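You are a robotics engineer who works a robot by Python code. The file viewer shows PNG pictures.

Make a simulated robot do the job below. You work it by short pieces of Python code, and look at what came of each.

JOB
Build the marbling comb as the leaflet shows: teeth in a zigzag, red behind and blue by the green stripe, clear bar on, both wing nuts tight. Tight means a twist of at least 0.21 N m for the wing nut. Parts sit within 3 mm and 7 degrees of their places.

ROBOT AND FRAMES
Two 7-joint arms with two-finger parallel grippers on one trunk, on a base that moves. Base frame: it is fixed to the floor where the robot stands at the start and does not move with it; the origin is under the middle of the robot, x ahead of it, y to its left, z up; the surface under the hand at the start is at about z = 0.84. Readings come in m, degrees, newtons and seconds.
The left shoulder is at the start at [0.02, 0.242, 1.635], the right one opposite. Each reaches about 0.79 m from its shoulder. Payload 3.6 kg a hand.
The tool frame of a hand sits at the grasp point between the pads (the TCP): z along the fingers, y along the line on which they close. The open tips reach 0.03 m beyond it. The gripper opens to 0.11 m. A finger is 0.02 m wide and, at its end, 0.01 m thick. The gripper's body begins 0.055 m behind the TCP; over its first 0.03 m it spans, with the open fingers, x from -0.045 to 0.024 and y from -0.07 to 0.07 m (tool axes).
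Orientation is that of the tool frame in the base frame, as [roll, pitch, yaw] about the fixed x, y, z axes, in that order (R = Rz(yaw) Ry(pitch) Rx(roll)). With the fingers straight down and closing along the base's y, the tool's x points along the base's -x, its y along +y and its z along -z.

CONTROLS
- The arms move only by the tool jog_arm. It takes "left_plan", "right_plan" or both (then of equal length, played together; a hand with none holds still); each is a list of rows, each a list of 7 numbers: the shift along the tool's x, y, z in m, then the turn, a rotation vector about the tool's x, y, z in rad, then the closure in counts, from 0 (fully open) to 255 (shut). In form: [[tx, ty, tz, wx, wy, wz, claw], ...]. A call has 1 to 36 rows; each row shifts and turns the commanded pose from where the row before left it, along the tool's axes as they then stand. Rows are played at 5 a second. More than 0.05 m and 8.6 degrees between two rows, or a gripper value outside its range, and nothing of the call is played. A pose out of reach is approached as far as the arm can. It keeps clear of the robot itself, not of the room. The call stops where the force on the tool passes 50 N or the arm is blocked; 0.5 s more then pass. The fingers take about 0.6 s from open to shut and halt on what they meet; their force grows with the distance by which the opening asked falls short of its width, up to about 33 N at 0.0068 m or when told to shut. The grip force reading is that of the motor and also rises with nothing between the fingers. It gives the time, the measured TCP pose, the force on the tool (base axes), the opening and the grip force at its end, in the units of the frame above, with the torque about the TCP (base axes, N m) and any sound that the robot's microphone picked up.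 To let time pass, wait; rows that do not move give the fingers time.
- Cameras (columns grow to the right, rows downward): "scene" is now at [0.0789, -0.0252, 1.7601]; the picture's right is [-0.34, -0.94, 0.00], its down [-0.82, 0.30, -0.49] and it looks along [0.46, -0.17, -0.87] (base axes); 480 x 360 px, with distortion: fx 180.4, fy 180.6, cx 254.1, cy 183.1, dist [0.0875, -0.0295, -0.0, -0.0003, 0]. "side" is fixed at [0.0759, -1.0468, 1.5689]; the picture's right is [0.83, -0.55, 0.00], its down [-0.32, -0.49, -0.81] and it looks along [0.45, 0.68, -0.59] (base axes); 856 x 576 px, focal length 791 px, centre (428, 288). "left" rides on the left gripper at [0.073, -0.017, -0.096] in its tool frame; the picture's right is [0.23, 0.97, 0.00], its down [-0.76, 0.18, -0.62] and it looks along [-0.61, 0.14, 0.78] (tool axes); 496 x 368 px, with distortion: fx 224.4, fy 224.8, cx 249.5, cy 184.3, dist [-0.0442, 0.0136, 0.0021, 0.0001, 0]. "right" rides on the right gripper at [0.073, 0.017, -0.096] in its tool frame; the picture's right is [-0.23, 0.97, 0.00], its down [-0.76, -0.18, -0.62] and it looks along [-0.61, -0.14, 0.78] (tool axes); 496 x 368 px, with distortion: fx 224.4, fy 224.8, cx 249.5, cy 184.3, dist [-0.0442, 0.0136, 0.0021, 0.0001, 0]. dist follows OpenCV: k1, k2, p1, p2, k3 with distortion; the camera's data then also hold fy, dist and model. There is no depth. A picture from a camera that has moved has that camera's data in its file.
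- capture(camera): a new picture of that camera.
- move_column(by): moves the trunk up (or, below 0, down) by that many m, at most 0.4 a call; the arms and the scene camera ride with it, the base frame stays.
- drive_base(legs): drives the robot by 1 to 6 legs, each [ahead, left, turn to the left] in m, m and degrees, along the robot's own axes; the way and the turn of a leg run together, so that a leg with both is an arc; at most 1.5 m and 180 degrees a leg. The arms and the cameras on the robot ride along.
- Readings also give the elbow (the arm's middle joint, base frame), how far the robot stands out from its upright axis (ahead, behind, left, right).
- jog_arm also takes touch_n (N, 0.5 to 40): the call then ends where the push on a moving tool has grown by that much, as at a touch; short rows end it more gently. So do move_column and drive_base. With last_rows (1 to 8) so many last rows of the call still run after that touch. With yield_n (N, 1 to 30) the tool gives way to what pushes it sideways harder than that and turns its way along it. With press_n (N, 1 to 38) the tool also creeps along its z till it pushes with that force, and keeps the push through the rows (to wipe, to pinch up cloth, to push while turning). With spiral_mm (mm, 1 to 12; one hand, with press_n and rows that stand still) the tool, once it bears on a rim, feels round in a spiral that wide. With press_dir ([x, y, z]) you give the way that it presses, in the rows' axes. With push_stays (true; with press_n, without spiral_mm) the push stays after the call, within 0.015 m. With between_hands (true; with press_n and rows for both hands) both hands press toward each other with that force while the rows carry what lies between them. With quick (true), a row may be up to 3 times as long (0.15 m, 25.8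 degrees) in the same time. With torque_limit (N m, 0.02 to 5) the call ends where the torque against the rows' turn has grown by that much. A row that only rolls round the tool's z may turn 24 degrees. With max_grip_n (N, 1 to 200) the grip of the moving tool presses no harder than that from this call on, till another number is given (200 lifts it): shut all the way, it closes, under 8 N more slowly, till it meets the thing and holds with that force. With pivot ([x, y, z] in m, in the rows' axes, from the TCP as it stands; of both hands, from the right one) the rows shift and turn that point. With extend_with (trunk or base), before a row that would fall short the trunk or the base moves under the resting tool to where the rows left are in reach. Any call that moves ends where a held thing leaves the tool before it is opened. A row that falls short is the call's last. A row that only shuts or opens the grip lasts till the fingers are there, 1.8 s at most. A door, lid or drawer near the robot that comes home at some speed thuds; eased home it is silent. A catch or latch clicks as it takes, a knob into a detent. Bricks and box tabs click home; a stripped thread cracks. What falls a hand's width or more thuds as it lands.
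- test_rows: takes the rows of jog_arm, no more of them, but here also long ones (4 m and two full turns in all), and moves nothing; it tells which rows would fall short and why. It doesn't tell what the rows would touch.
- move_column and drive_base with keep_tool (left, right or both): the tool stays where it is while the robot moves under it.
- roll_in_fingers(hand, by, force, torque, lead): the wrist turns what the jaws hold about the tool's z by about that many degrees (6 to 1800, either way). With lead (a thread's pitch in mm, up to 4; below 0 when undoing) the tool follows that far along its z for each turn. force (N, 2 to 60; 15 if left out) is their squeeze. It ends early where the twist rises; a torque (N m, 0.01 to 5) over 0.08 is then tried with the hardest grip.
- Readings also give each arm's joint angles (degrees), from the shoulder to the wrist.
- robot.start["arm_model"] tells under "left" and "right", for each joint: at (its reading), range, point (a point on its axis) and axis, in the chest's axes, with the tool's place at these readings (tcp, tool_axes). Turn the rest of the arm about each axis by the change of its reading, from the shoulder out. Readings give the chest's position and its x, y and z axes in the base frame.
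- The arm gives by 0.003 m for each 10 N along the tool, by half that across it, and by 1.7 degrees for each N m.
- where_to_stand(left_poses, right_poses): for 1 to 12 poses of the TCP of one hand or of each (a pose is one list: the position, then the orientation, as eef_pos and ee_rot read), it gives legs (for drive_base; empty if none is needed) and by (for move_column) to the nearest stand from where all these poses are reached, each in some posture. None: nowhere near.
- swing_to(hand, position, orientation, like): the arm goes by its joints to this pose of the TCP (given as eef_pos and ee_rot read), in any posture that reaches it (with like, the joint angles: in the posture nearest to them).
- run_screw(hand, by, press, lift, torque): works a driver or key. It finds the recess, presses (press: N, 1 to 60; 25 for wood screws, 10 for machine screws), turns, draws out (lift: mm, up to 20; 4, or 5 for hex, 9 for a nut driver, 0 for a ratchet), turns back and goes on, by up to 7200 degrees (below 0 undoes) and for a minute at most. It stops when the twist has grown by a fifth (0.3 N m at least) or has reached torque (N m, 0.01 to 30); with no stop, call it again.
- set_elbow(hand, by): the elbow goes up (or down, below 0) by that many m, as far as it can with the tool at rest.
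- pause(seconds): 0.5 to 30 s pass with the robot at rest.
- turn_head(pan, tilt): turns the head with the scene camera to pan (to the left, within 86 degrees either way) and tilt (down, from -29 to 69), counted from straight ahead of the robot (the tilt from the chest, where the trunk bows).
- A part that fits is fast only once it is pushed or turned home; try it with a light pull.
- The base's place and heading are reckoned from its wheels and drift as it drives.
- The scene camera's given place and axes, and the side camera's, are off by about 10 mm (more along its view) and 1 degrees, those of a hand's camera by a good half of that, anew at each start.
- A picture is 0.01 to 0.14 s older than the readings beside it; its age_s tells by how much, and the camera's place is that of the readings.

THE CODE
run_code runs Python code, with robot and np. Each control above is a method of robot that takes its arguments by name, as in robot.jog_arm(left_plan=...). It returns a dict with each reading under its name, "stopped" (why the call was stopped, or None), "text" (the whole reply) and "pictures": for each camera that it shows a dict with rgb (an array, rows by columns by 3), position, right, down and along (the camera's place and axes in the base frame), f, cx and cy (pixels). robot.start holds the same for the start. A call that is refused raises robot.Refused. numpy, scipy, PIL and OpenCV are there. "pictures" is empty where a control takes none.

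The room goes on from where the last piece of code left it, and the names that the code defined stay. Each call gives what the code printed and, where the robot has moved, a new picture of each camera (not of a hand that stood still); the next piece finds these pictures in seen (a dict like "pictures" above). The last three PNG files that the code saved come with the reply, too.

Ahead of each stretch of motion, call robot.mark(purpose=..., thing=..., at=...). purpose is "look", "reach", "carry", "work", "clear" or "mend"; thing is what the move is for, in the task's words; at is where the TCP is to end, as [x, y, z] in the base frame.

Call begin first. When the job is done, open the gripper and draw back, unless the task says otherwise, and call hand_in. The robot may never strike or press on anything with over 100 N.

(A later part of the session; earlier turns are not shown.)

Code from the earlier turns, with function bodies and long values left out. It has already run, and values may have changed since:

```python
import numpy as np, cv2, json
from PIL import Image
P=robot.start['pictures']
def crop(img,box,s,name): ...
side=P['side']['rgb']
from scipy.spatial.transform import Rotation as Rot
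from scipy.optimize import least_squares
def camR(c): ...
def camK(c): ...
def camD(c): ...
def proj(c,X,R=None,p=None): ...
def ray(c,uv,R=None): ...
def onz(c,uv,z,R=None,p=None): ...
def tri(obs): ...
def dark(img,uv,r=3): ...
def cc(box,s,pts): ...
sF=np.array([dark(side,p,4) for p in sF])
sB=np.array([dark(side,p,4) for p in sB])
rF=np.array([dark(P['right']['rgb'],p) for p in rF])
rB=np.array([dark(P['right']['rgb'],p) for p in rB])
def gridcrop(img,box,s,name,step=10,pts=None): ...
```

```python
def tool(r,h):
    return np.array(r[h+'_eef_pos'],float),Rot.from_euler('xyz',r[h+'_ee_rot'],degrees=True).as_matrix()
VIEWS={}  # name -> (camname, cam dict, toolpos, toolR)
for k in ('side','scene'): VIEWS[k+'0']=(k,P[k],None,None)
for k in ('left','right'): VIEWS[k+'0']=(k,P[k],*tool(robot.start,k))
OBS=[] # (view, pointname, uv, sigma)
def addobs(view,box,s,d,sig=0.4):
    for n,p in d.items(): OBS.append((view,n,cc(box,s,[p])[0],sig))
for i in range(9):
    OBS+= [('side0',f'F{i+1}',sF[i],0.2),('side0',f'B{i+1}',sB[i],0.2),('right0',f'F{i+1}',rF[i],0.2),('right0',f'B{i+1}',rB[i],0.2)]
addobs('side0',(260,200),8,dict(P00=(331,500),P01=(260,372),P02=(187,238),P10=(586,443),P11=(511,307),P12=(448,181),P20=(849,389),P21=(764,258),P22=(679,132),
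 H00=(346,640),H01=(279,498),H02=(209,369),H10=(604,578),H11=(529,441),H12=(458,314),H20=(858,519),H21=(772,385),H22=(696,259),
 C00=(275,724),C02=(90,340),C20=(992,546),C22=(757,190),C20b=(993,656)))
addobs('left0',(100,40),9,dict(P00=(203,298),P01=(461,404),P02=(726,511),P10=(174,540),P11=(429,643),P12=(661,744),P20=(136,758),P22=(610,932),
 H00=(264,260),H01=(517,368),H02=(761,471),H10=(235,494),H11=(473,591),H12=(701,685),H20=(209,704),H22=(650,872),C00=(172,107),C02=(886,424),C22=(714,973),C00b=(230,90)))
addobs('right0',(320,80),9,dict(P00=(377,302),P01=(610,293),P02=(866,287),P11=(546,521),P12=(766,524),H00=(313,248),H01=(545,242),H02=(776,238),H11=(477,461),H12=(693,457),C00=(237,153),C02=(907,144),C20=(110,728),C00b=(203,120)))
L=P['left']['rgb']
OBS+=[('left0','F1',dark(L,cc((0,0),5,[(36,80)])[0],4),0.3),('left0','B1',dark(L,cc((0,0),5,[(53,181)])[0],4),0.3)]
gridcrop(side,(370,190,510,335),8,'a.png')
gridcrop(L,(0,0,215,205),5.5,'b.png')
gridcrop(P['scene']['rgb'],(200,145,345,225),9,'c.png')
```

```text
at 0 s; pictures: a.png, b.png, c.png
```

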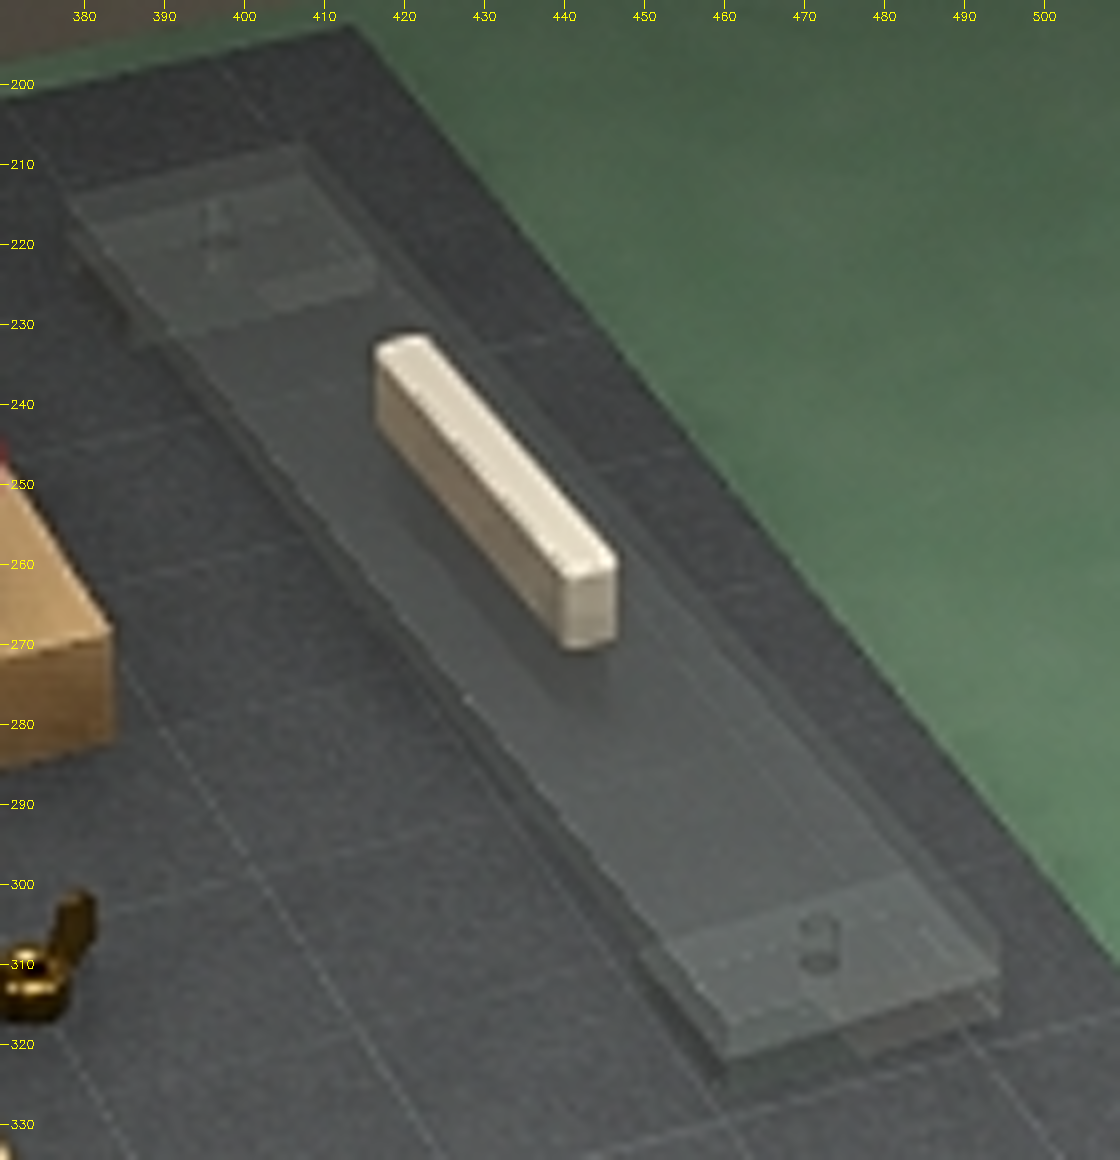

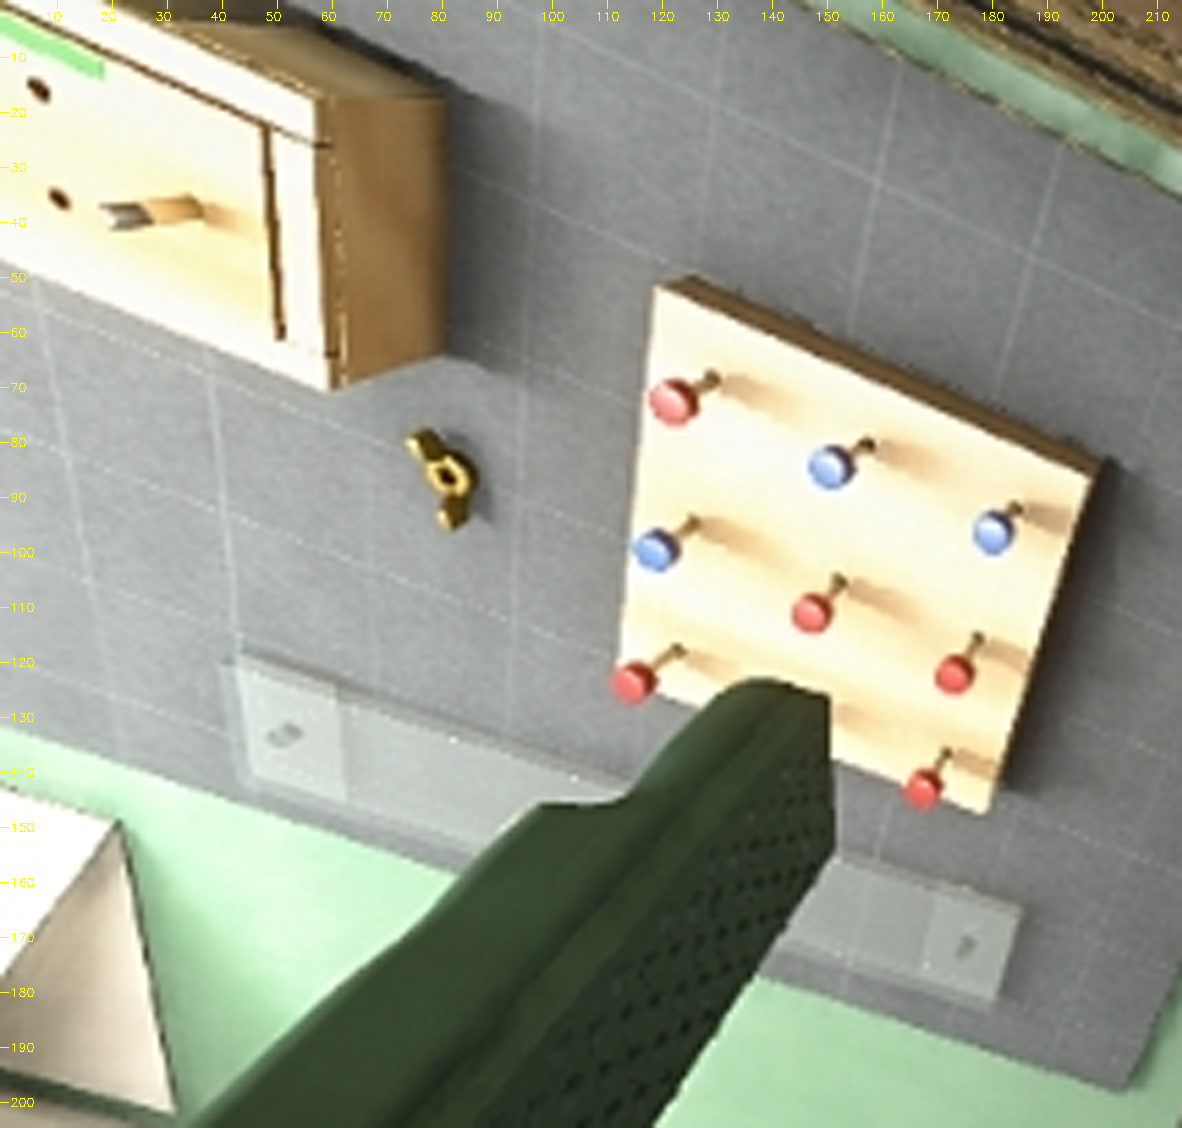

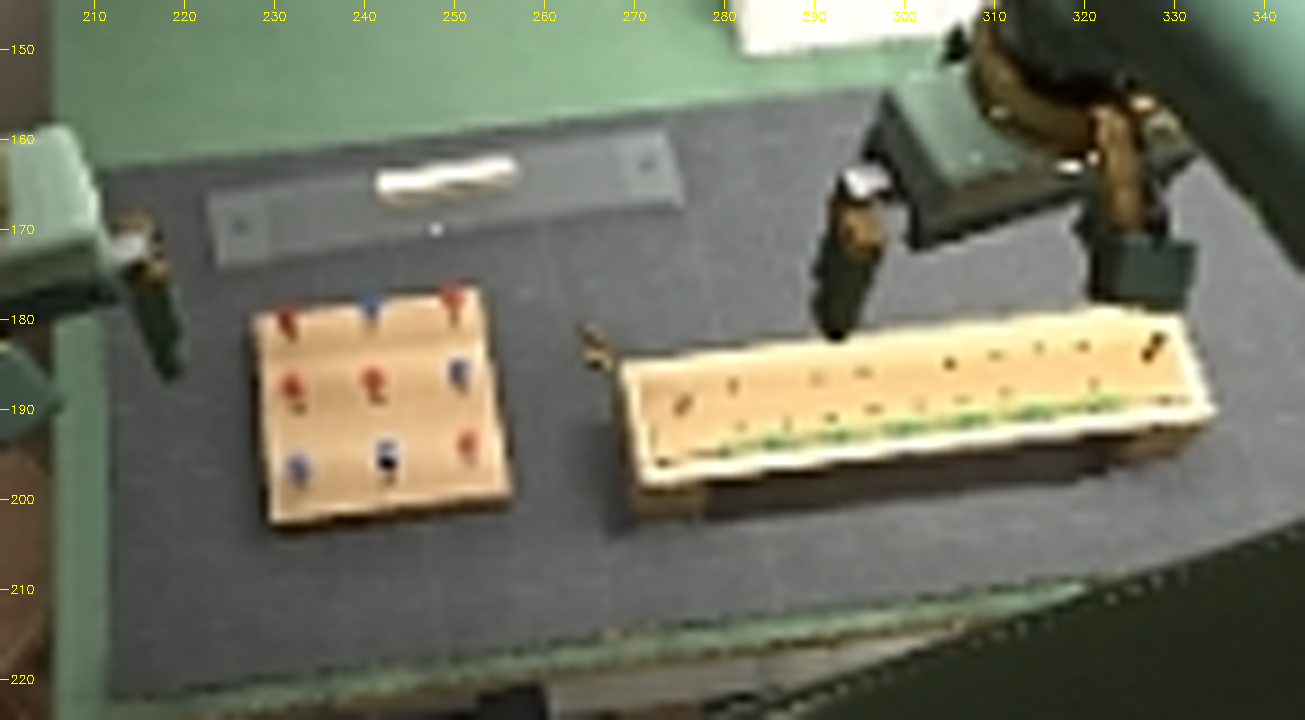

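```python
addobs('side0',(370,190),8,dict(M2=(352,25)),0.6)
addobs('left0',(0,0),5.5,dict(M2=(1126,1092),N1=(448,474),S1b=(192,208),J0=(316,99),J1=(333,390),J0b=(444,97)),0.6)
addobs('side0',(260,200),8,dict(N1=(913,885),S1b=(518,852),J0=(253,833),J1=(693,727)),0.6)
addobs('right0',(100,60),4,dict(N1=(807,323),J0=(848,131),J1=(830,301),S1b=(776,229),S2b=(163,253),N2=(329,548),J2=(76,165),J3=(133,327)),0.7)
addobs('side0',(250,190),3.5,dict(S2b=(516,905),N2=(1128,801),J2=(432,1020),J3=(667,944)),0.7)
addobs('scene0',(200,145),9,dict(C00=(511,494),C02=(270,523),C20=(479,287),C22=(253,315),P00=(468,443),P02=(297,467),P10=(459,371),P11=(373,380),P12=(292,386),P20=(452,298),J0=(639,487),J1=(619,364),J2=(1216,411)),0.7)
def campose(v,cal):
    cn,c,tp,tR=VIEWS[v]; R=camR(c); d=cal[cn]
    return R@Rot.from_rotvec(d[3:]).as_matrix(), c['position']+R@d[:3]
CN=['side','scene','left','right']
SIG={'side':[.007,.007,.014,.012,.012,.012],'scene':[.007,.007,.014,.012,.012,.012],'left':[.004,.004,.007,.007,.007,.007],'right':[.004,.004,.007,.007,.007,.007]}
def model(g):
    X={}
    x,y,z,th,p,w,s=g[:7]; u=np.array([-np.sin(th),np.cos(th),0]); v=np.array([np.cos(th),np.sin(th),0]); o=np.array([x,y,z])
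    for i in range(9):
        X[f'F{i+1}']=o+u*(4-i)*p-v*w/2; X[f'B{i+1}']=o+u*(4-i)*p+v*w/2
    X['S1b']=o+u*s; X['S2b']=o-u*s
    x,y,z,th,p,hw,t=g[7:14]; u=np.array([-np.sin(th),np.cos(th),0]); v=np.array([np.cos(th),np.sin(th),0]); o=np.array([x,y,z])
    for i in range(3):
        for j in range(3):
            X[f'H{i}{j}']=o+v*(i-1)*p+u*(j-1)*p
            if i!=1 and j!=1:
                X[f'C{i}{j}']=o+v*(i-1)*hw+u*(j-1)*hw; X[f'C{i}{j}b']=X[f'C{i}{j}']-[0,0,t]
    return X
G=np.array([0.40,-0.39,0.9,-0.18,0.025,0.025,0.13, 0.47,-0.1,0.87,-0.18,0.05,0.07,0.025])
CAL={k:np.zeros(6) for k in CN}
XP={}
EXTRA=[]
def solve(verbose=True):
    global G,CAL,XP
    M=model(G); names=sorted({n for _,n,_,_ in OBS if n not in M})
    X0=[]
    for n in names:
        ob=[(VIEWS[v][1],uv) for v,m,uv,_ in OBS if m==n]
        X0.append(XP[n] if n in XP else (tri(ob) if len(ob)>1 else onz(ob[0][0],ob[0][1],0.9)[0]))
    x0=np.r_[G,np.concatenate([CAL[k] for k in CN]),np.ravel(X0)]
    ng=len(G)
    byv={}
    for v,n,uv,s in OBS: byv.setdefault(v,[]).append((n,uv,s))
    def un(x):
        cal={k:x[ng+6*i:ng+6*i+6] for i,k in enumerate(CN)}
        X=model(x[:ng]); X.update({n:x[ng+24+3*i:ng+27+3*i] for i,n in enumerate(names)})
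        return cal,X
    def res(x,det=False):
        cal,X=un(x); r=[]
        for v,l in byv.items():
            R,p=campose(v,cal); e=(proj(VIEWS[v][1],np.array([X[n] for n,_,_ in l]),R,p)-np.array([u for _,u,_ in l]))
            if det: print(v,'rms',np.sqrt((e**2).mean()).round(2),[(l[i][0],e[i].round(1)) for i in range(len(l)) if np.abs(e[i]).max()>2.5*l[i][2]])
            r.append((e/np.array([s for _,_,s in l])[:,None]).ravel())
        for k in CN: r.append(cal[k]/SIG[k])
        pz=np.array([X[n][2] for n in names if n[0]=='P' and len(n)==3]); r.append((pz-pz.mean())/0.0002)
        for n in names:
            if n[0]=='P' and len(n)==3: r.append((X[n]-X['H'+n[1:]])[:2]/0.001)
        for f in EXTRA: r.append(np.atleast_1d(f(X,cal)))
        return np.concatenate(r)
    s=least_squares(res,x0,loss='soft_l1',f_scale=2,x_scale=0.001)
    CAL,XP=un(s.x); G=s.x[:ng]
    sd=np.sqrt(np.diag(np.linalg.inv(s.jac.T@s.jac)))
    if verbose:
        res(s.x,True); print('G',G,'\nsd',sd[:ng])
        for i,k in enumerate(CN): print(k,CAL[k],sd[ng+6*i:ng+6*i+6])
        for n in names: print(n,XP[n])
solve()
```

```text
side0 rms 0.15 []
right0 rms 0.18 []
left0 rms 0.17 []
scene0 rms 0.18 []
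G [ 0.4096 -0.3984  0.9131 -0.2047  0.0262  0.0261  0.1381  0.522  -0.1032  0.8754 -0.2034  0.0503  0.0703  0.0248] 
sd [0.004  0.0035 0.0059 0.0044 0.0003 0.0003 0.0014 0.0047 0.0032 0.0062 0.0047 0.0005 0.0007 0.0008]
side [ 0.0024 -0.0032  0.0036 -0.0117  0.0059  0.0141] [0.0051 0.0048 0.0092 0.0026 0.0039 0.0035]
scene [-0.0023  0.0019 -0.0004 -0.0069 -0.0079 -0.0062] [0.0061 0.0061 0.008  0.0068 0.0066 0.0068]
left [ 0.0005 -0.0036  0.0051  0.0034  0.003  -0.0032] [0.0035 0.0034 0.0048 0.0043 0.0051 0.0041]
right [-0.0011  0.0028 -0.0052 -0.0005 -0.0003  0.0116] [0.0031 0.0031 0.0046 0.0043 0.0034 0.0036]
J0 [ 0.405  -0.2266  0.9082]
J0b [ 0.3889 -0.1619  0.9596]
J1 [ 0.4821 -0.2422  0.9077]
J2 [ 0.3385 -0.5536  0.908 ]
J3 [ 0.4136 -0.5704  0.9092]
M2 [0.7683 0.0212 0.8473]
N1 [ 0.5216 -0.2462  0.8567]
N2 [ 0.6129 -0.5701  0.8543]
P00 [ 0.4631 -0.1411  0.9061]
P01 [ 0.4721 -0.0941  0.906 ]
P02 [ 0.4818 -0.0434  0.9061]
P10 [ 0.5112 -0.1515  0.9061]
P11 [ 0.5218 -0.102   0.9061]
P12 [ 0.5332 -0.0542  0.9061]
P20 [ 0.5608 -0.1638  0.9061]
P21 [ 0.571  -0.1139  0.906 ]
P22 [ 0.5807 -0.0641  0.9061]
at 0 s; pictures: none, as the robot has not moved
```

```python
OBS=[o for o in OBS if o[1]!='J0b']
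def vz(v,uv,z):
    R,p=campose(v,CAL); return onz(VIEWS[v][1],uv,z,R,p)
def vp(v,X):
    R,p=campose(v,CAL); return proj(VIEWS[v][1],X,R,p)
def vtri(obs):
    A=np.zeros((3,3));b=np.zeros(3)
    for v,uv in obs:
        R,p=campose(v,CAL); d=ray(VIEWS[v][1],uv,R)[0];M=np.eye(3)-np.outer(d,d);A+=M;b+=M@p
    X=np.linalg.solve(A,b); return X,[np.round(vp(v,X)[0]-uv,2) for v,uv in obs]
print('table edge',vz('side0',[(201,235),(318,570),(527,165)],0.848))
print('leaflet bottom',vz('side0',[(561,339),(770,575)],0.848))
print('leaflet top',vtri([('side0',np.array([682.5,152])),('scene0',cc((190,80),5,[(470,92)])[0])]))
S=lambda p:cc((370,190),8,[p])[0]; Lc=lambda p:cc((0,0),5.5,[p])[0]; Rr=lambda p:cc((100,60),4,[p])[0]
print('bar hole right top',vtri([('side0',S((818,925))),('left0',Lc((278,740)))]),'low',vtri([('side0',S((820,960))),('left0',Lc((292,731)))]))
print('bar hole left',vtri([('side0',S((217,225))),('left0',Lc((966,945)))]))
print('handle near top',vtri([('side0',S((589,566))),('right0',Rr((851,533)))]),'far',vtri([('side0',S((402,342))),('right0',Rr((1001,527)))]))
print('nut1 wings',vtri([('side0',cc((260,200),8,[(857,880)])[0]),('left0',Lc((418,440)))]),vtri([('side0',cc((260,200),8,[(960,820)])[0]),('left0',Lc((451,520)))]))
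print('stud1 top',vtri([('side0',cc((260,200),8,[(507,720)])[0]),('left0',Lc((108,216))),('right0',Rr((786,249)))]))
print('stud2 top',vtri([('side0',cc((250,190),3.5,[(514,845)])[0]),('right0',Rr((140,274)))]))
for n in ('B1','B9','F2','F8','S1b','S2b'): print(n,XP[n])
yw=168.3
poses=[[0.463,-0.141,0.93,180,0,yw],[0.581,-0.064,0.93,180,0,yw],[0.482,-0.043,0.93,180,0,yw],[0.581,-0.064,1.02,180,0,yw],[*XP['B9'][:2],0.945,180,0,yw],[*XP['B9'][:2],1.02,180,0,yw],[0.67,-0.14,0.89,180,0,yw+90],[0.522,-0.246,0.88,180,0,yw+90],[0.613,-0.57,0.88,180,0,yw],[0.613,-0.57,0.98,180,0,yw]]
print(robot.where_to_stand(right_poses=poses))
print(robot.where_to_stand(right_poses=poses[:6]))
gridcrop(side,(550,395,600,440),20,'a.png')
```

```text
table edge [[ 0.3948  0.1077  0.848 ]
 [ 0.2548 -0.5764  0.848 ]
 [ 1.007  -0.0159  0.848 ]]
leaflet bottom [[ 0.7102 -0.443   0.848 ]
 [ 0.6336 -0.8449  0.848 ]]
leaflet top (array([ 0.8624, -0.468 ,  1.1031]), [array([-0.66,  0.81]), array([ 0.  , -0.26])])
bar hole right top (array([ 0.639 , -0.3285,  0.867 ]), [array([ 0.06, -0.07]), array([ 0.01, -0.06])]) low (array([ 0.6393, -0.3287,  0.8588]), [array([-0.04,  0.04]), array([-0.01,  0.03])])
bar hole left (array([ 0.6824, -0.0567,  0.8629]), [array([-0.25,  0.28]), array([-0.06,  0.25])])
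handle near top (array([ 0.651 , -0.2383,  0.8891]), [array([-0.36,  0.53]), array([0.1 , 0.39])]) far (array([ 0.6694, -0.1482,  0.8865]), [array([ 0.01, -0.01]), array([-0.  , -0.01])])
nut1 wings (array([ 0.5086, -0.2485,  0.8651]), [array([-0.55,  0.4 ]), array([-0.09,  0.53])]) (array([ 0.5343, -0.2431,  0.8645]), [array([-0.15,  0.12]), array([-0.03,  0.15])])
stud1 top (array([ 0.4372, -0.2631,  0.9409]), [array([-0.42,  0.13]), array([ 0.21, -0.14]), array([-0.13,  0.53])])
stud2 top (array([ 0.3815, -0.5333,  0.9397]), [array([-0.43,  0.3 ]), array([0.08, 0.33])])
B1 [ 0.4437 -0.2984  0.9131]
B9 [ 0.4011 -0.5038  0.9131]
F2 [ 0.4129 -0.3187  0.9131]
F8 [ 0.3809 -0.4728  0.9131]
S1b [ 0.4377 -0.2633  0.9131]
S2b [ 0.3816 -0.5336  0.9131]
{'stopped': None, 'text': 'legs: [[0.075, -0.075, 0.0], [0.0, 0.0, 15.0]]\nby: -0.5', 'legs': [[0.075, -0.075, 0.0], [0.0, 0.0, 15.0]], 'by': -0.5, 'pictures': {}}
{'stopped': None, 'text': 'legs: [[0.075, 0.075, 0.0]]\nby: -0.4', 'legs': [[0.075, 0.075, 0.0]], 'by': -0.4, 'pictures': {}}
at 0 s; pictures: scene, side, a.png
```

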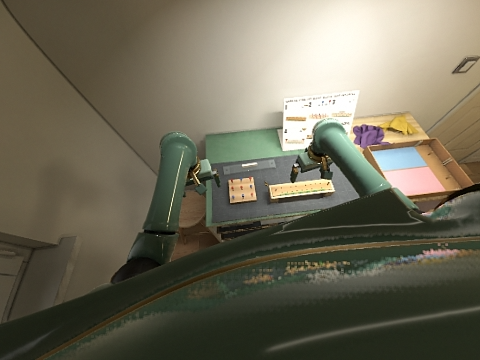

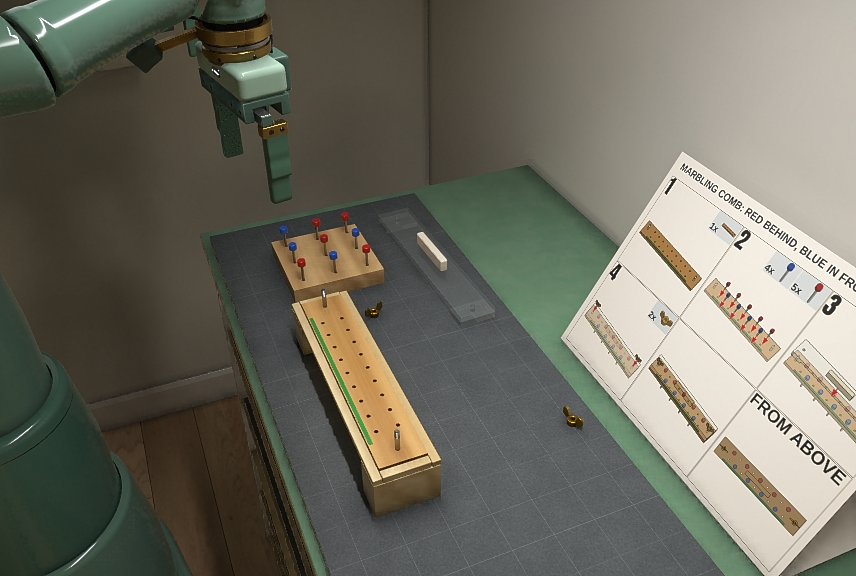

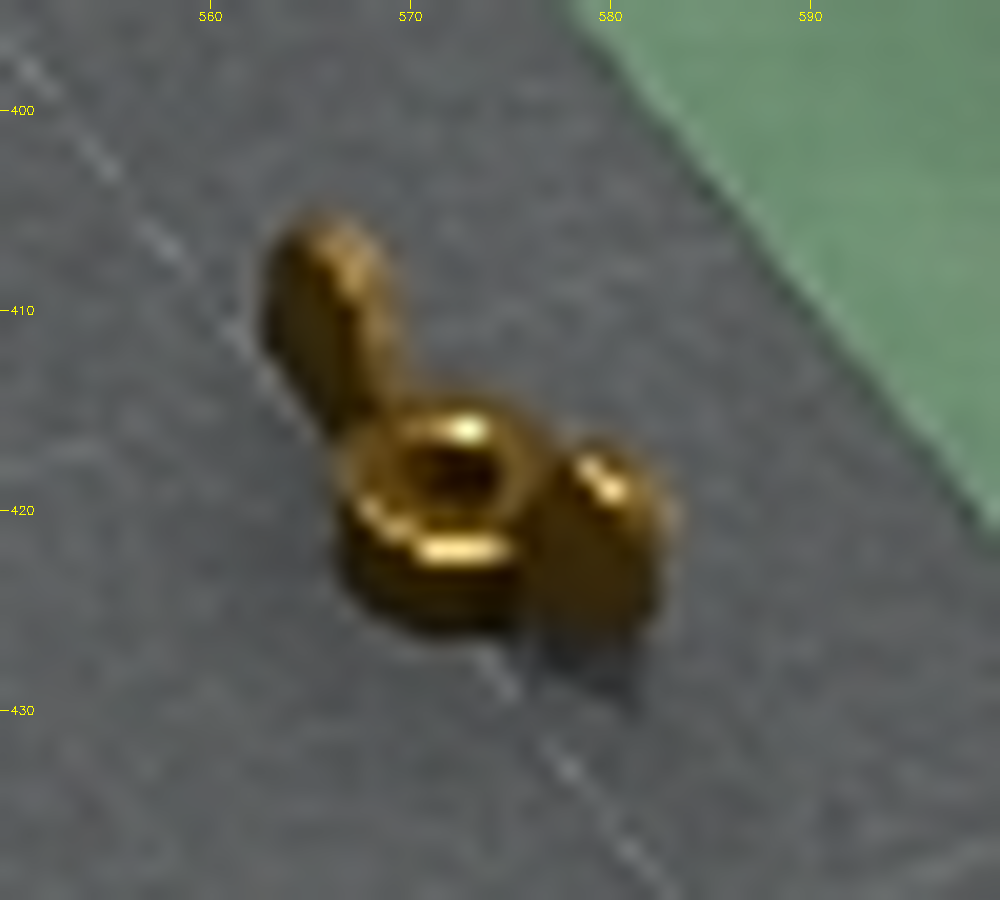

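```python
im=(np.clip((side/255.)**0.55*1.15,0,1)*255).astype(np.uint8).copy()
for z,col in ((0.0,(255,0,0)),(0.2,(255,255,0)),(0.4,(0,255,255))):
    a=np.linspace(0,2*np.pi,100); q=vp('side0',np.c_[0.27*np.cos(a),0.27*np.sin(a),np.full(100,z)])
    cv2.polylines(im,[q.round().astype(np.int32)],True,col,1)
crop(im,(0,200,400,576),3,'a.png')
R_,p_=campose('side0',CAL)
for uv in [(50,360),(112,458),(160,540),(188,573),(20,290)]:
    d=ray(P['side'],uv,R_)[0]; t=-(p_[:2]@d[:2])/(d[:2]@d[:2]); print(uv,p_+t*d)
im2=(np.clip((P['right']['rgb']/255.)**0.6,0,1)*255).astype(np.uint8)
crop(im2,(0,0,496,120),2.6,'b.png')
im3=(np.clip((P['scene']['rgb']/255.)**0.6,0,1)*255).astype(np.uint8)
crop(im3,(130,170,380,300),5,'c.png')
```

```text
(50, 360) [ 0.1079 -0.0028  0.793 ]
(112, 458) [ 0.141  -0.0082  0.5624]
(160, 540) [ 0.1696 -0.0147  0.325 ]
(188, 573) [ 0.1975 -0.0226  0.2072]
(20, 290) [ 0.1048 -0.0024  0.9229]
at 0 s; pictures: a.png, b.png, c.png
```

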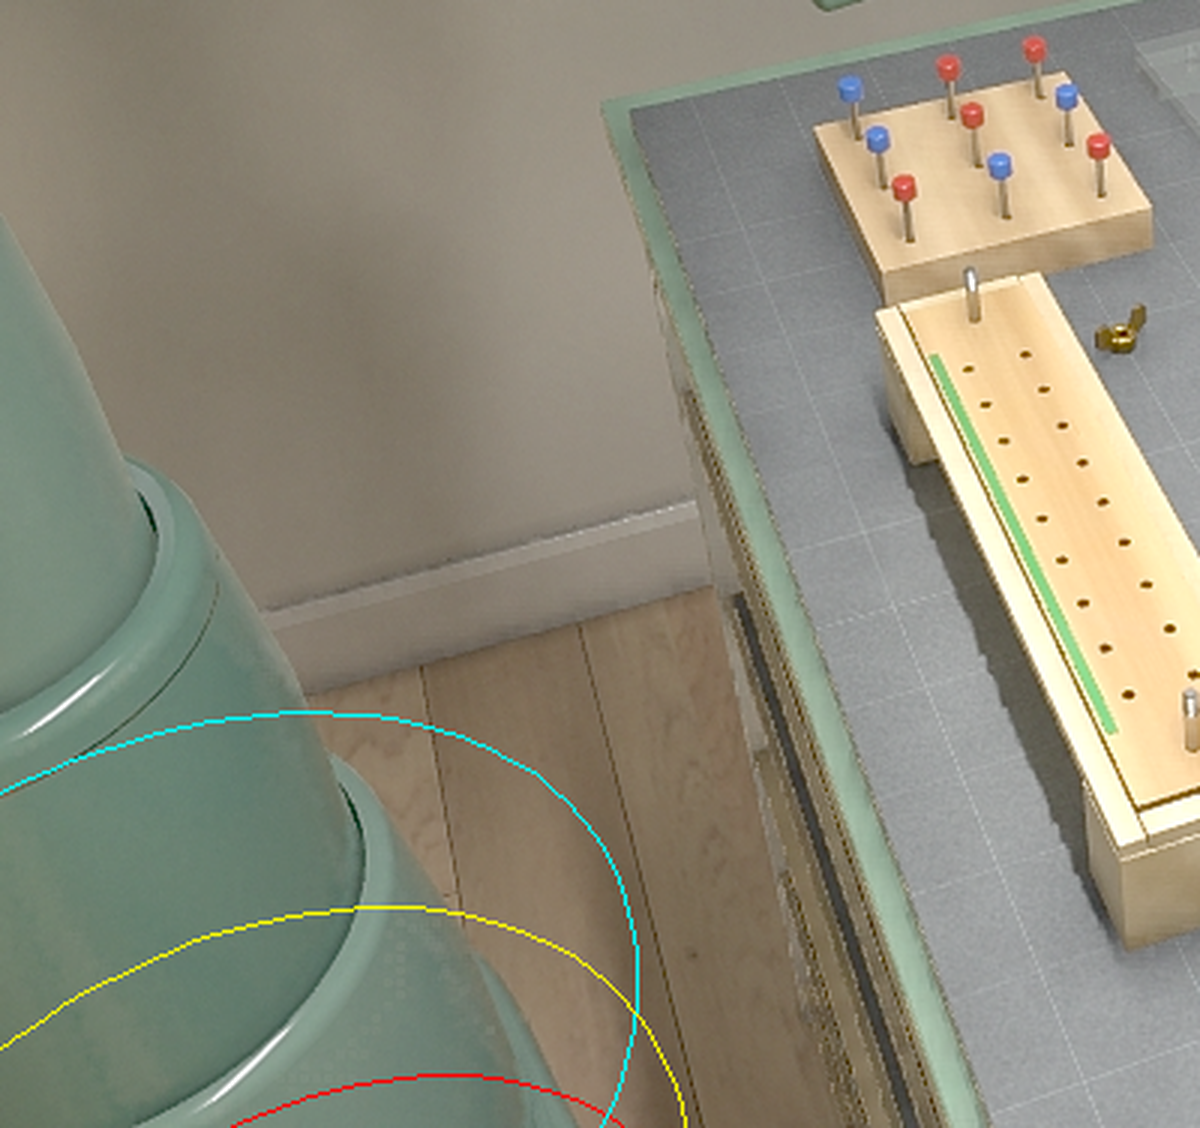

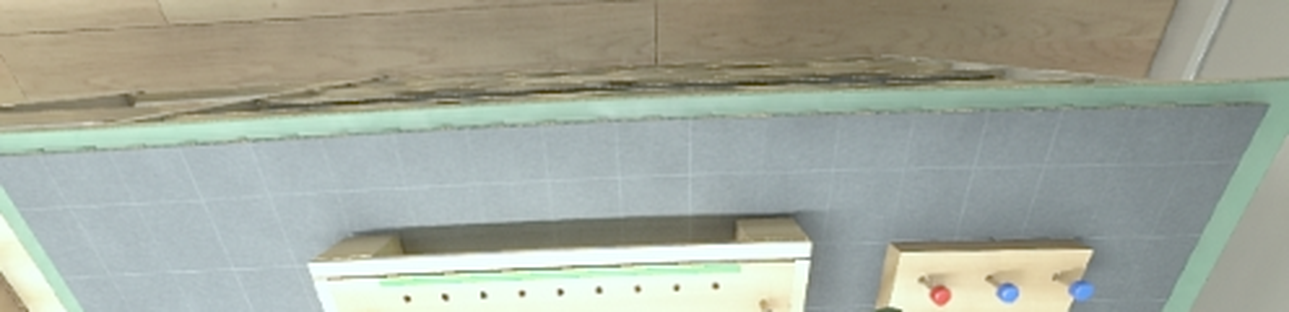

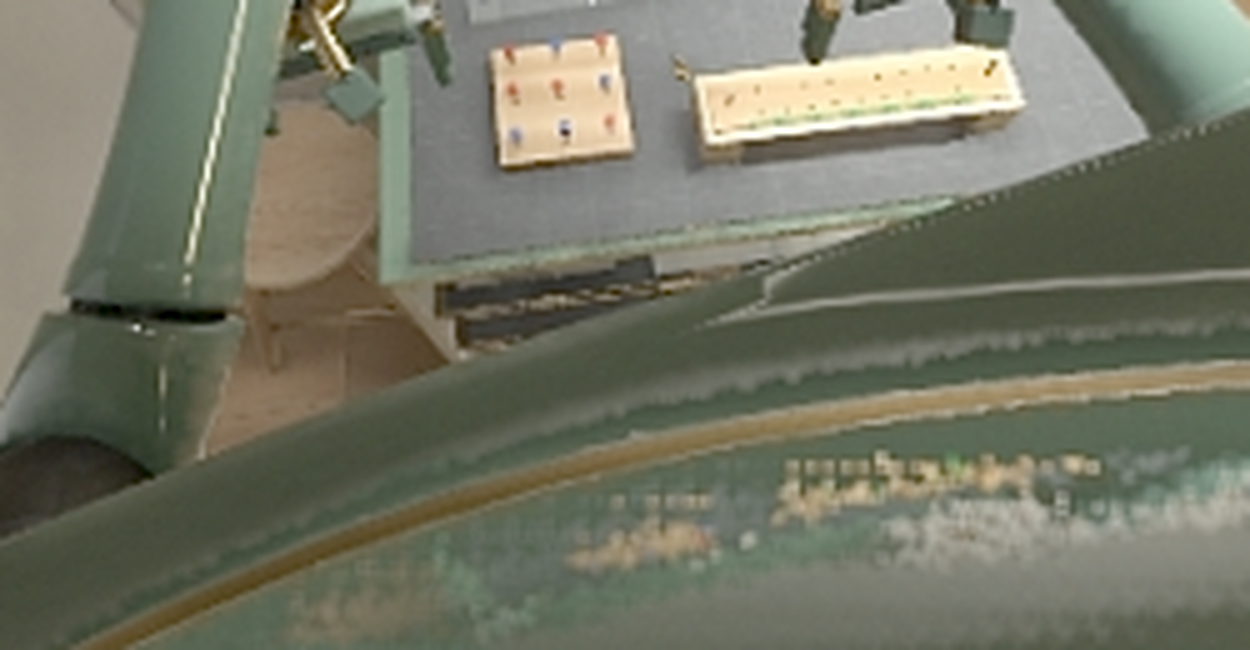

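```python
AM=robot.start['arm_model']
def fk(h,q):
    m=AM[h]; pts=[np.array(p,float) for p in m['point']]; T=np.eye(4); out=[]
    for i in range(7):
        out.append((T@np.r_[pts[i],1])[:3])
        a=np.array(m['axis'][i]); a=a/np.linalg.norm(a); R=Rot.from_rotvec(a*np.radians(q[i]-m['at'][i])).as_matrix()
        Ti=np.eye(4); Ti[:3,:3]=R; Ti[:3,3]=pts[i]-R@pts[i]; T=T@Ti
    return (T@np.r_[m['tcp'],1])[:3],T[:3,:3]@np.array(m['tool_axes']).T,np.array(out)
def Rdown(yaw): return Rot.from_euler('xyz',[180,0,yaw],degrees=True).as_matrix()
def ik(h,p,R,q0,ez=None):
    m=AM[h]; lo,hi=np.array(m['range']).T
    def f(q):
        a,b,j=fk(h,q); r=np.r_[(a-p)*1000,Rot.from_matrix(R.T@b).as_rotvec()*200,(q-q0)*0.004]
        return r
    s=least_squares(f,np.clip(q0,lo+1.01,hi-1.01),bounds=(lo+1,hi-1)); return s.x,np.linalg.norm(s.fun[:6])
TH=-0.2045; nV=np.array([np.cos(TH),np.sin(TH),0]); tV=np.array([-np.sin(TH),np.cos(TH),0])
q0=np.array(AM['right']['at'])
for e in (2,10,20,30,40):
    q=q0.copy(); q[3]=e; j=fk('right',q)[2]; print(e,np.linalg.norm(j[5]-j[1]))
def chk(b,hd,zs,lst):
    Rb=Rot.from_euler('z',hd,degrees=True).as_matrix()
    for n,p,yaw in lst:
        q,e=ik('right',Rb.T@(np.array(p)-[b[0],b[1],zs]),Rb.T@Rdown(yaw),q0); j=fk('right',q)[2]
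        print(n,q.round(0),round(e,1),'elbow',(Rb@j[3]+[b[0],b[1],zs]).round(2))
b=0.05*nV-0.07*tV; print(b)
print('N2 wings',vz('side0',cc((550,395),20,[(325,245),(610,480)]),0.8665))
yw=168.3
pins=[('P22',[0.581,-0.064,0.93],yw),('P02',[0.482,-0.043,0.93],yw),('P02up',[0.482,-0.043,1.01],yw),('B1',[0.444,-0.298,0.945],yw),('B5up',[0.42,-0.4,1.01],yw),('B9',[0.401,-0.504,0.945],yw)]
chk(b,15,1.32,pins)
far=[('bar',[0.66,-0.193,0.90],yw+92),('bar',[0.66,-0.193,0.90],yw-88),('barset',[0.41,-0.398,0.97],yw+90),('barset',[0.41,-0.398,0.97],yw-90),('N1',[0.522,-0.246,0.88],yw),('N2',[0.613,-0.57,0.88],yw),('S1',[0.438,-0.263,0.96],yw),('S2',[0.382,-0.534,0.96],yw)]
chk(b,15,1.2,far)
```

```text
2 0.6009900876770256
10 0.6028644427927948
20 0.6010838869269877
30 0.5947360082129276
40 0.5838693549603937
[ 0.0347 -0.0787  0.    ]
N2 wings [[ 0.6114 -0.559   0.8665]
 [ 0.6121 -0.5838  0.8665]]
P22 [  44.   -3.  -21.   54.   52. -119.   86.] 0.0 elbow [ 0.34 -0.22  1.12]
P02 [  25.  -10.  -18.   81.   52. -139.  100.] 0.0 elbow [ 0.25 -0.2   1.06]
P02up [  43.   10.  -45.   90.   99. -149.  137.] 0.0 elbow [ 0.35 -0.28  1.11]
B1 [   6.   36.  -13.  114.   91. -138.  104.] 0.0 elbow [ 0.22 -0.46  1.07]
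B5up [ -10.   58.    6.  123.  106. -128.   97.] 0.0 elbow [ 0.19 -0.56  1.15]
B9 [ -18.   36.   29.  110.   91. -133.   66.] 0.0 elbow [ 0.12 -0.51  1.08]
bar [  56.   13.  -21.   51.   72. -129.  -11.] 0.0 elbow [ 0.39 -0.29  1.05]
bar [  54.    2.    4.   51.   47. -133.  160.] 0.0 elbow [ 0.38 -0.25  1.04]
barset [  -7.   65.   13.  129.  128. -141.   24.] 0.0 elbow [ 0.2  -0.58  1.07]
barset [-65.  83.  57. 126. 116. -97. 171.] 29.6 elbow [ 0.19 -0.61  1.18]
N1 [  31.   35.  -28.  100.  102. -142.  113.] 0.0 elbow [ 0.31 -0.43  0.99]
N2 [  43.   46.   -1.   45.   73. -119.   37.] 0.0 elbow [ 0.34 -0.48  1.06]
S1 [  41.   57.  -42.  125.  123. -136.  133.] 0.0 elbow [ 0.31 -0.51  1.07]
S2 [ -36.   56.   50.  120.  125. -141.   84.] 0.0 elbow [ 0.11 -0.59  1.06]
at 0 s; pictures: none, as the robot has not moved
```

```python
def mount(c,tp,tR): return tR.T@(c['position']-tp), tR.T@camR(c)
for h in ('left','right'): print(mount(P[h],*tool(robot.start,h)))
tp,tR=tool(robot.start,'right')
pts=np.array([[sx*0.01,sy*0.055,z] for sx in (1,-1) for sy in (1,-1) for z in (0.03,0.0,-0.03)])
q=vp('right0',tp+pts@tR.T); print(np.c_[pts,q])
b2=(np.clip((P['right']['rgb']/255.)**0.6,0,1)*255).astype(np.uint8)
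gridcrop(b2,(315,105,435,225),8,'a.png',pts=q); gridcrop(b2,(80,145,200,265),8,'b.png',pts=q)
gridcrop(im,(190,60,310,215),7,'c.png')
print('wall',vz('side0',[(100,432),(235,395)],0)@tV, 'stool',vz('left0',[(287,135)],0.5),vz('left0',[(287,135)],0.7))
```

```text
(array([ 0.0708, -0.0179, -0.0952]), array([[ 0.2259, -0.7614, -0.6076],
       [ 0.9741,  0.1768,  0.1407],
       [ 0.0003, -0.6237,  0.7817]]))
(array([ 0.0733,  0.0171, -0.0931]), array([[-0.2269, -0.7605, -0.6084],
       [ 0.9739, -0.1769, -0.1422],
       [ 0.0005, -0.6248,  0.7808]]))
[[  0.01     0.055    0.03   335.4025 119.9681]
 [  0.01     0.055    0.     353.8823 143.9741]
 [  0.01     0.055   -0.03   381.8815 180.8307]
 [  0.01    -0.055    0.03   168.0053 157.2143]
 [  0.01    -0.055    0.     153.3824 185.2671]
 [  0.01    -0.055   -0.03   132.4852 225.8687]
 [ -0.01     0.055    0.03   335.6527 148.1773]
 [ -0.01     0.055    0.     352.2807 175.2802]
 [ -0.01     0.055   -0.03   376.3248 214.9629]
 [ -0.01    -0.055    0.03   180.4201 180.0607]
 [ -0.01    -0.055    0.     169.196  209.5612]
 [ -0.01    -0.055   -0.03   153.7084 250.7619]]
wall [0.702  0.7008] stool [[0.6846 0.2814 0.5   ]] [[0.5982 0.2235 0.7   ]]
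at 0 s; pictures: a.png, b.png, c.png
```

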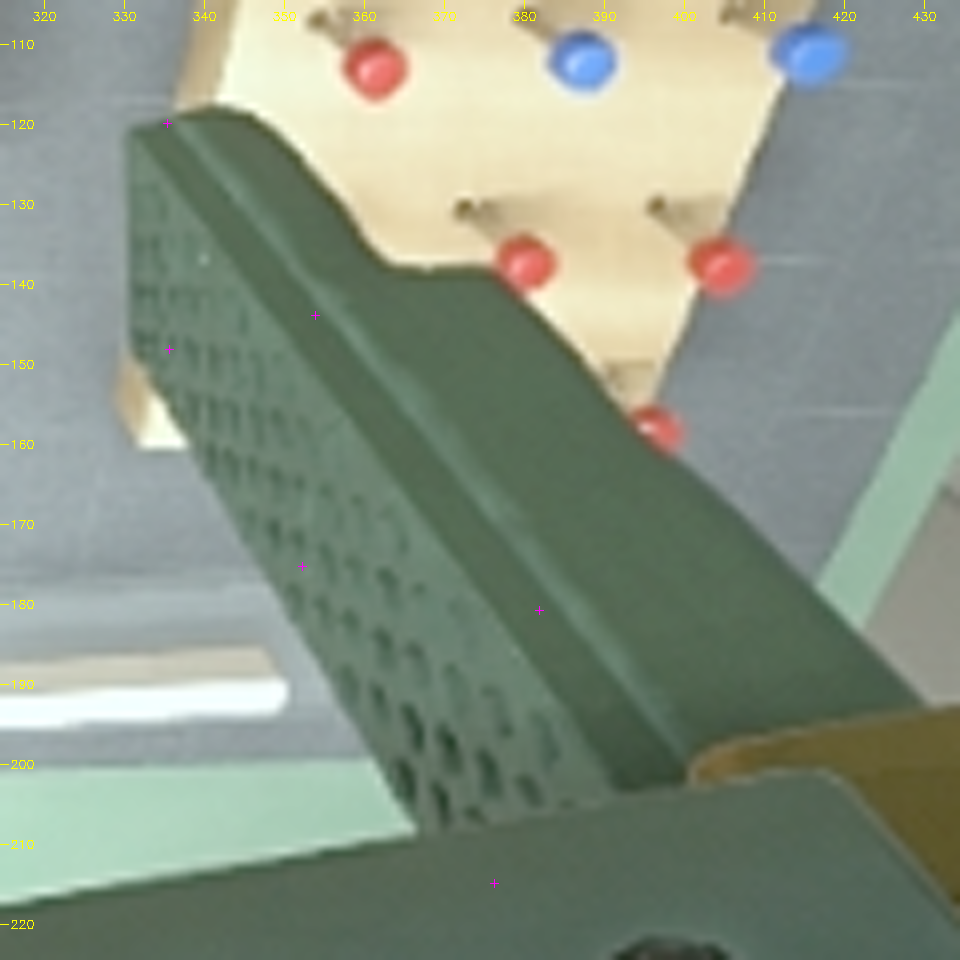

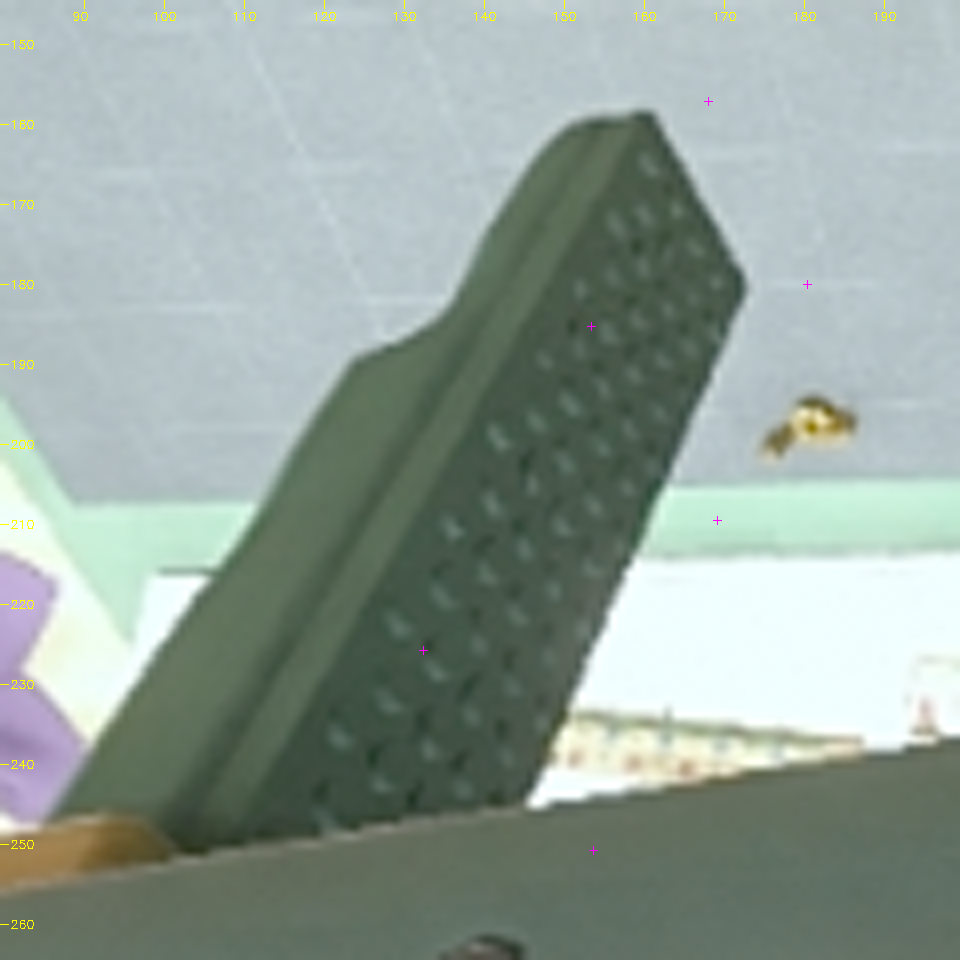

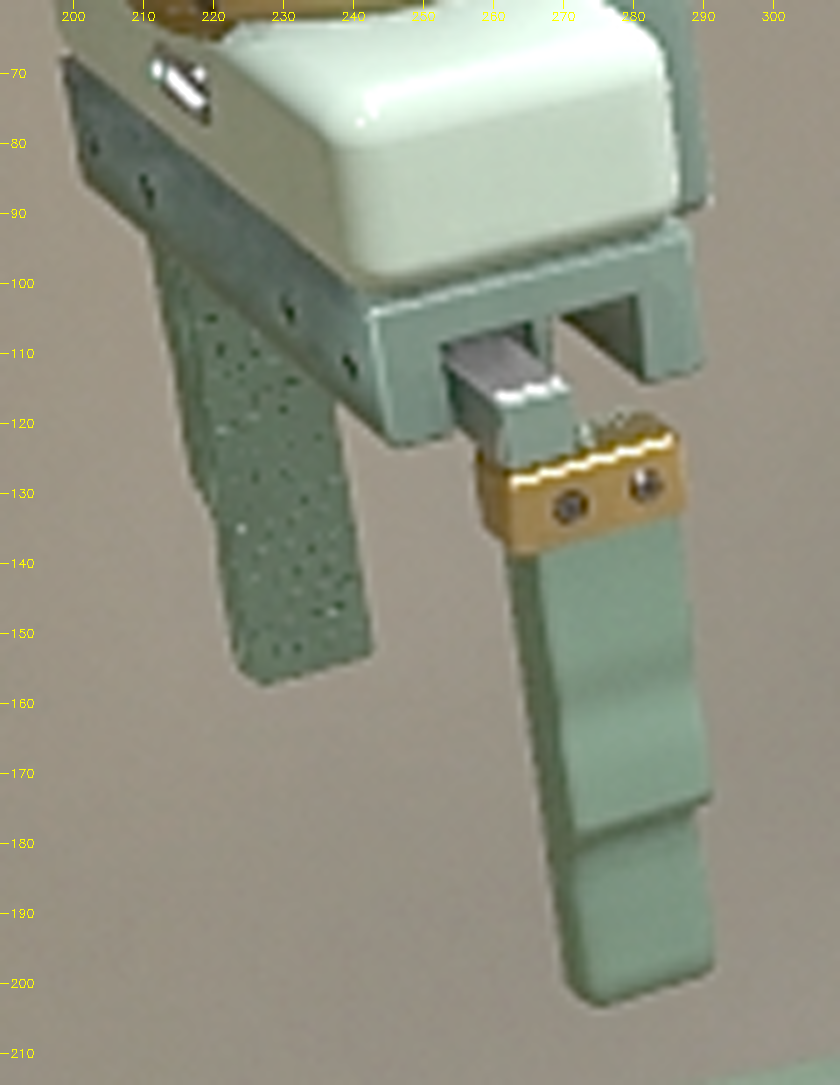

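```python
LOG=[]
def show(r,h='right'):
    print('t',r['clock'],'stop',r['stopped'],'| pos',r[h+'_eef_pos'],'rot',r[h+'_ee_rot'],'F',r[h+'_ft_force'],'M',r[h+'_moment'],'open',r[h+'_opening'],'grip',r[h+'_grasp_force'],'\n   q',r[h+'_joint angles'],'elbow',r[h+'_elbow'],'chest',r['chest position'])
    LOG.append(r)
robot.mark(purpose='reach',thing='red tooth',at=[0.45,-0.30,1.2])
r=robot.drive_base(legs=[[0.0244,-0.083,15]])
print(r['text']); LOG.append(r)
```

```text
clock: 2.6
left_eef_pos: [0.4123, 0.0872, 1.2183]
left_ee_rot: [180.0, -0.1, -165.0]
left_ft_force: [0.2, 0.1, -0.2]
left_moment: [0.0, 0.0, 0.0]
left_opening: 0.1101
left_grasp_force: 0.1
left_joint angles: [21.8, -4.5, -28.6, 85.0, 57.2, -135.0, 80.5]
left_elbow: [0.1362, 0.1585, 1.3584]
right_eef_pos: [0.4506, -0.2997, 1.1989]
right_ee_rot: [180.0, -0.1, -165.1]
right_ft_force: [-0.2, -0.4, 0.1]
right_moment: [0.0, -0.03, 0.02]
right_opening: 0.1101
right_grasp_force: 0.1
right_joint angles: [2.5, 26.1, -7.7, 104.6, 72.7, -128.1, 59.2]
right_elbow: [0.1943, -0.4267, 1.3519]
trunk travel left (down, up): [-0.748, 0.015]
robot x, y, heading: [0.033, -0.0765, 14.9]
stands out: [0.458, 0.295, 0.298, 0.444]
chest position: [0.0364, -0.0792, 1.6343]
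chest axes: [[0.9658, 0.2594, -0.0003], [-0.2594, 0.9658, 0.0006], [0.0005, -0.0005, 1.0]]
head pan, tilt: [-20.0, 60.9]
at 3 s; pictures: scene, right, left, side
```

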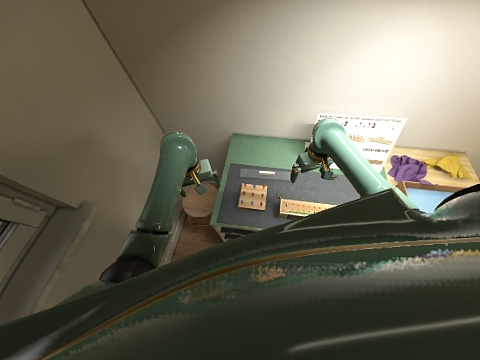

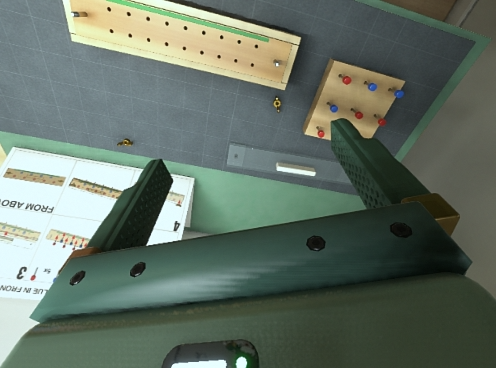

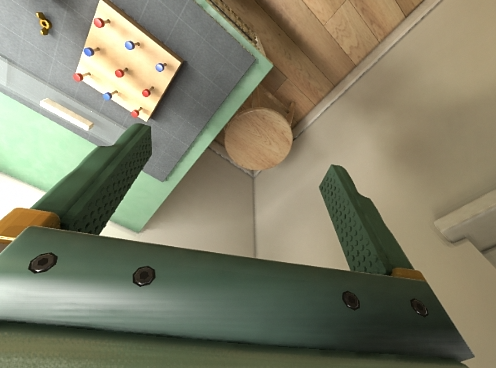

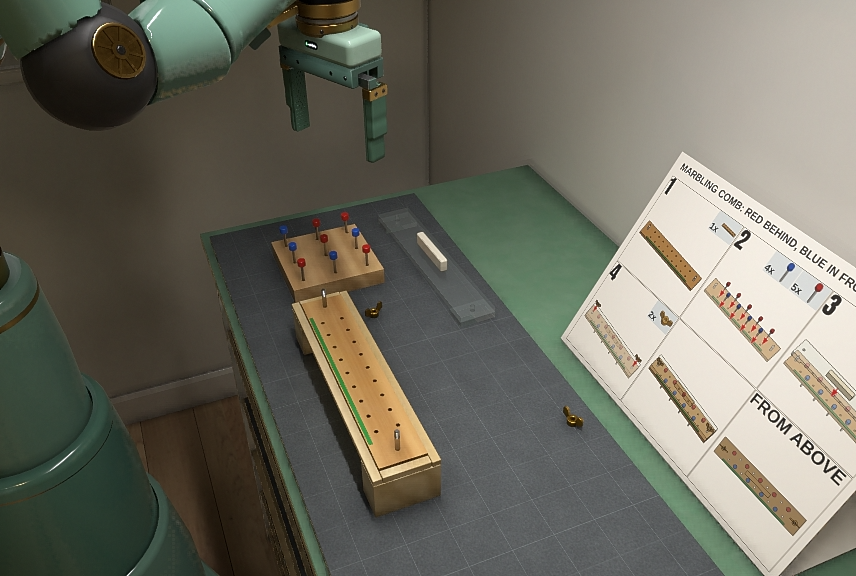

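```python
r1=r; S1=dict(seen)
for h in ('left','right'):
    m=mount(seen[h],*tool(r,h)); print(m[0],m[1].ravel())
    a,b_,_=fk(h,np.array(r[h+'_joint angles'])); C=np.array(r['chest axes']).T; print(np.array(r['chest position'])+C@a, r[h+'_eef_pos'])
c=robot.capture(camera='right'); print(c['text']); print(c['pictures']['right']['position'],seen['right']['position'])
crop(np.ascontiguousarray(np.rot90(seen['right']['rgb'][130:310,0:210],2)),(0,0,210,180),5.5,'a.png')
crop(seen['scene']['rgb'],(300,105,420,190),9,'b.png')
```

```text
[ 0.0726 -0.016  -0.0954] [ 0.2273 -0.7612 -0.6073  0.9738  0.1768  0.1428 -0.0013 -0.6239  0.7815]
[0.412  0.0878 1.2189] [0.4123, 0.0872, 1.2183]
[ 0.0737  0.0156 -0.0946] [-0.2252 -0.7616 -0.6076  0.9743 -0.1774 -0.1388 -0.0021 -0.6233  0.782 ]
[ 0.4505 -0.3002  1.1994] [0.4506, -0.2997, 1.1989]
taken
[ 0.3755 -0.3035  1.2936] [ 0.3755 -0.3035  1.2936]
at 3 s; pictures: a.png, b.png
```

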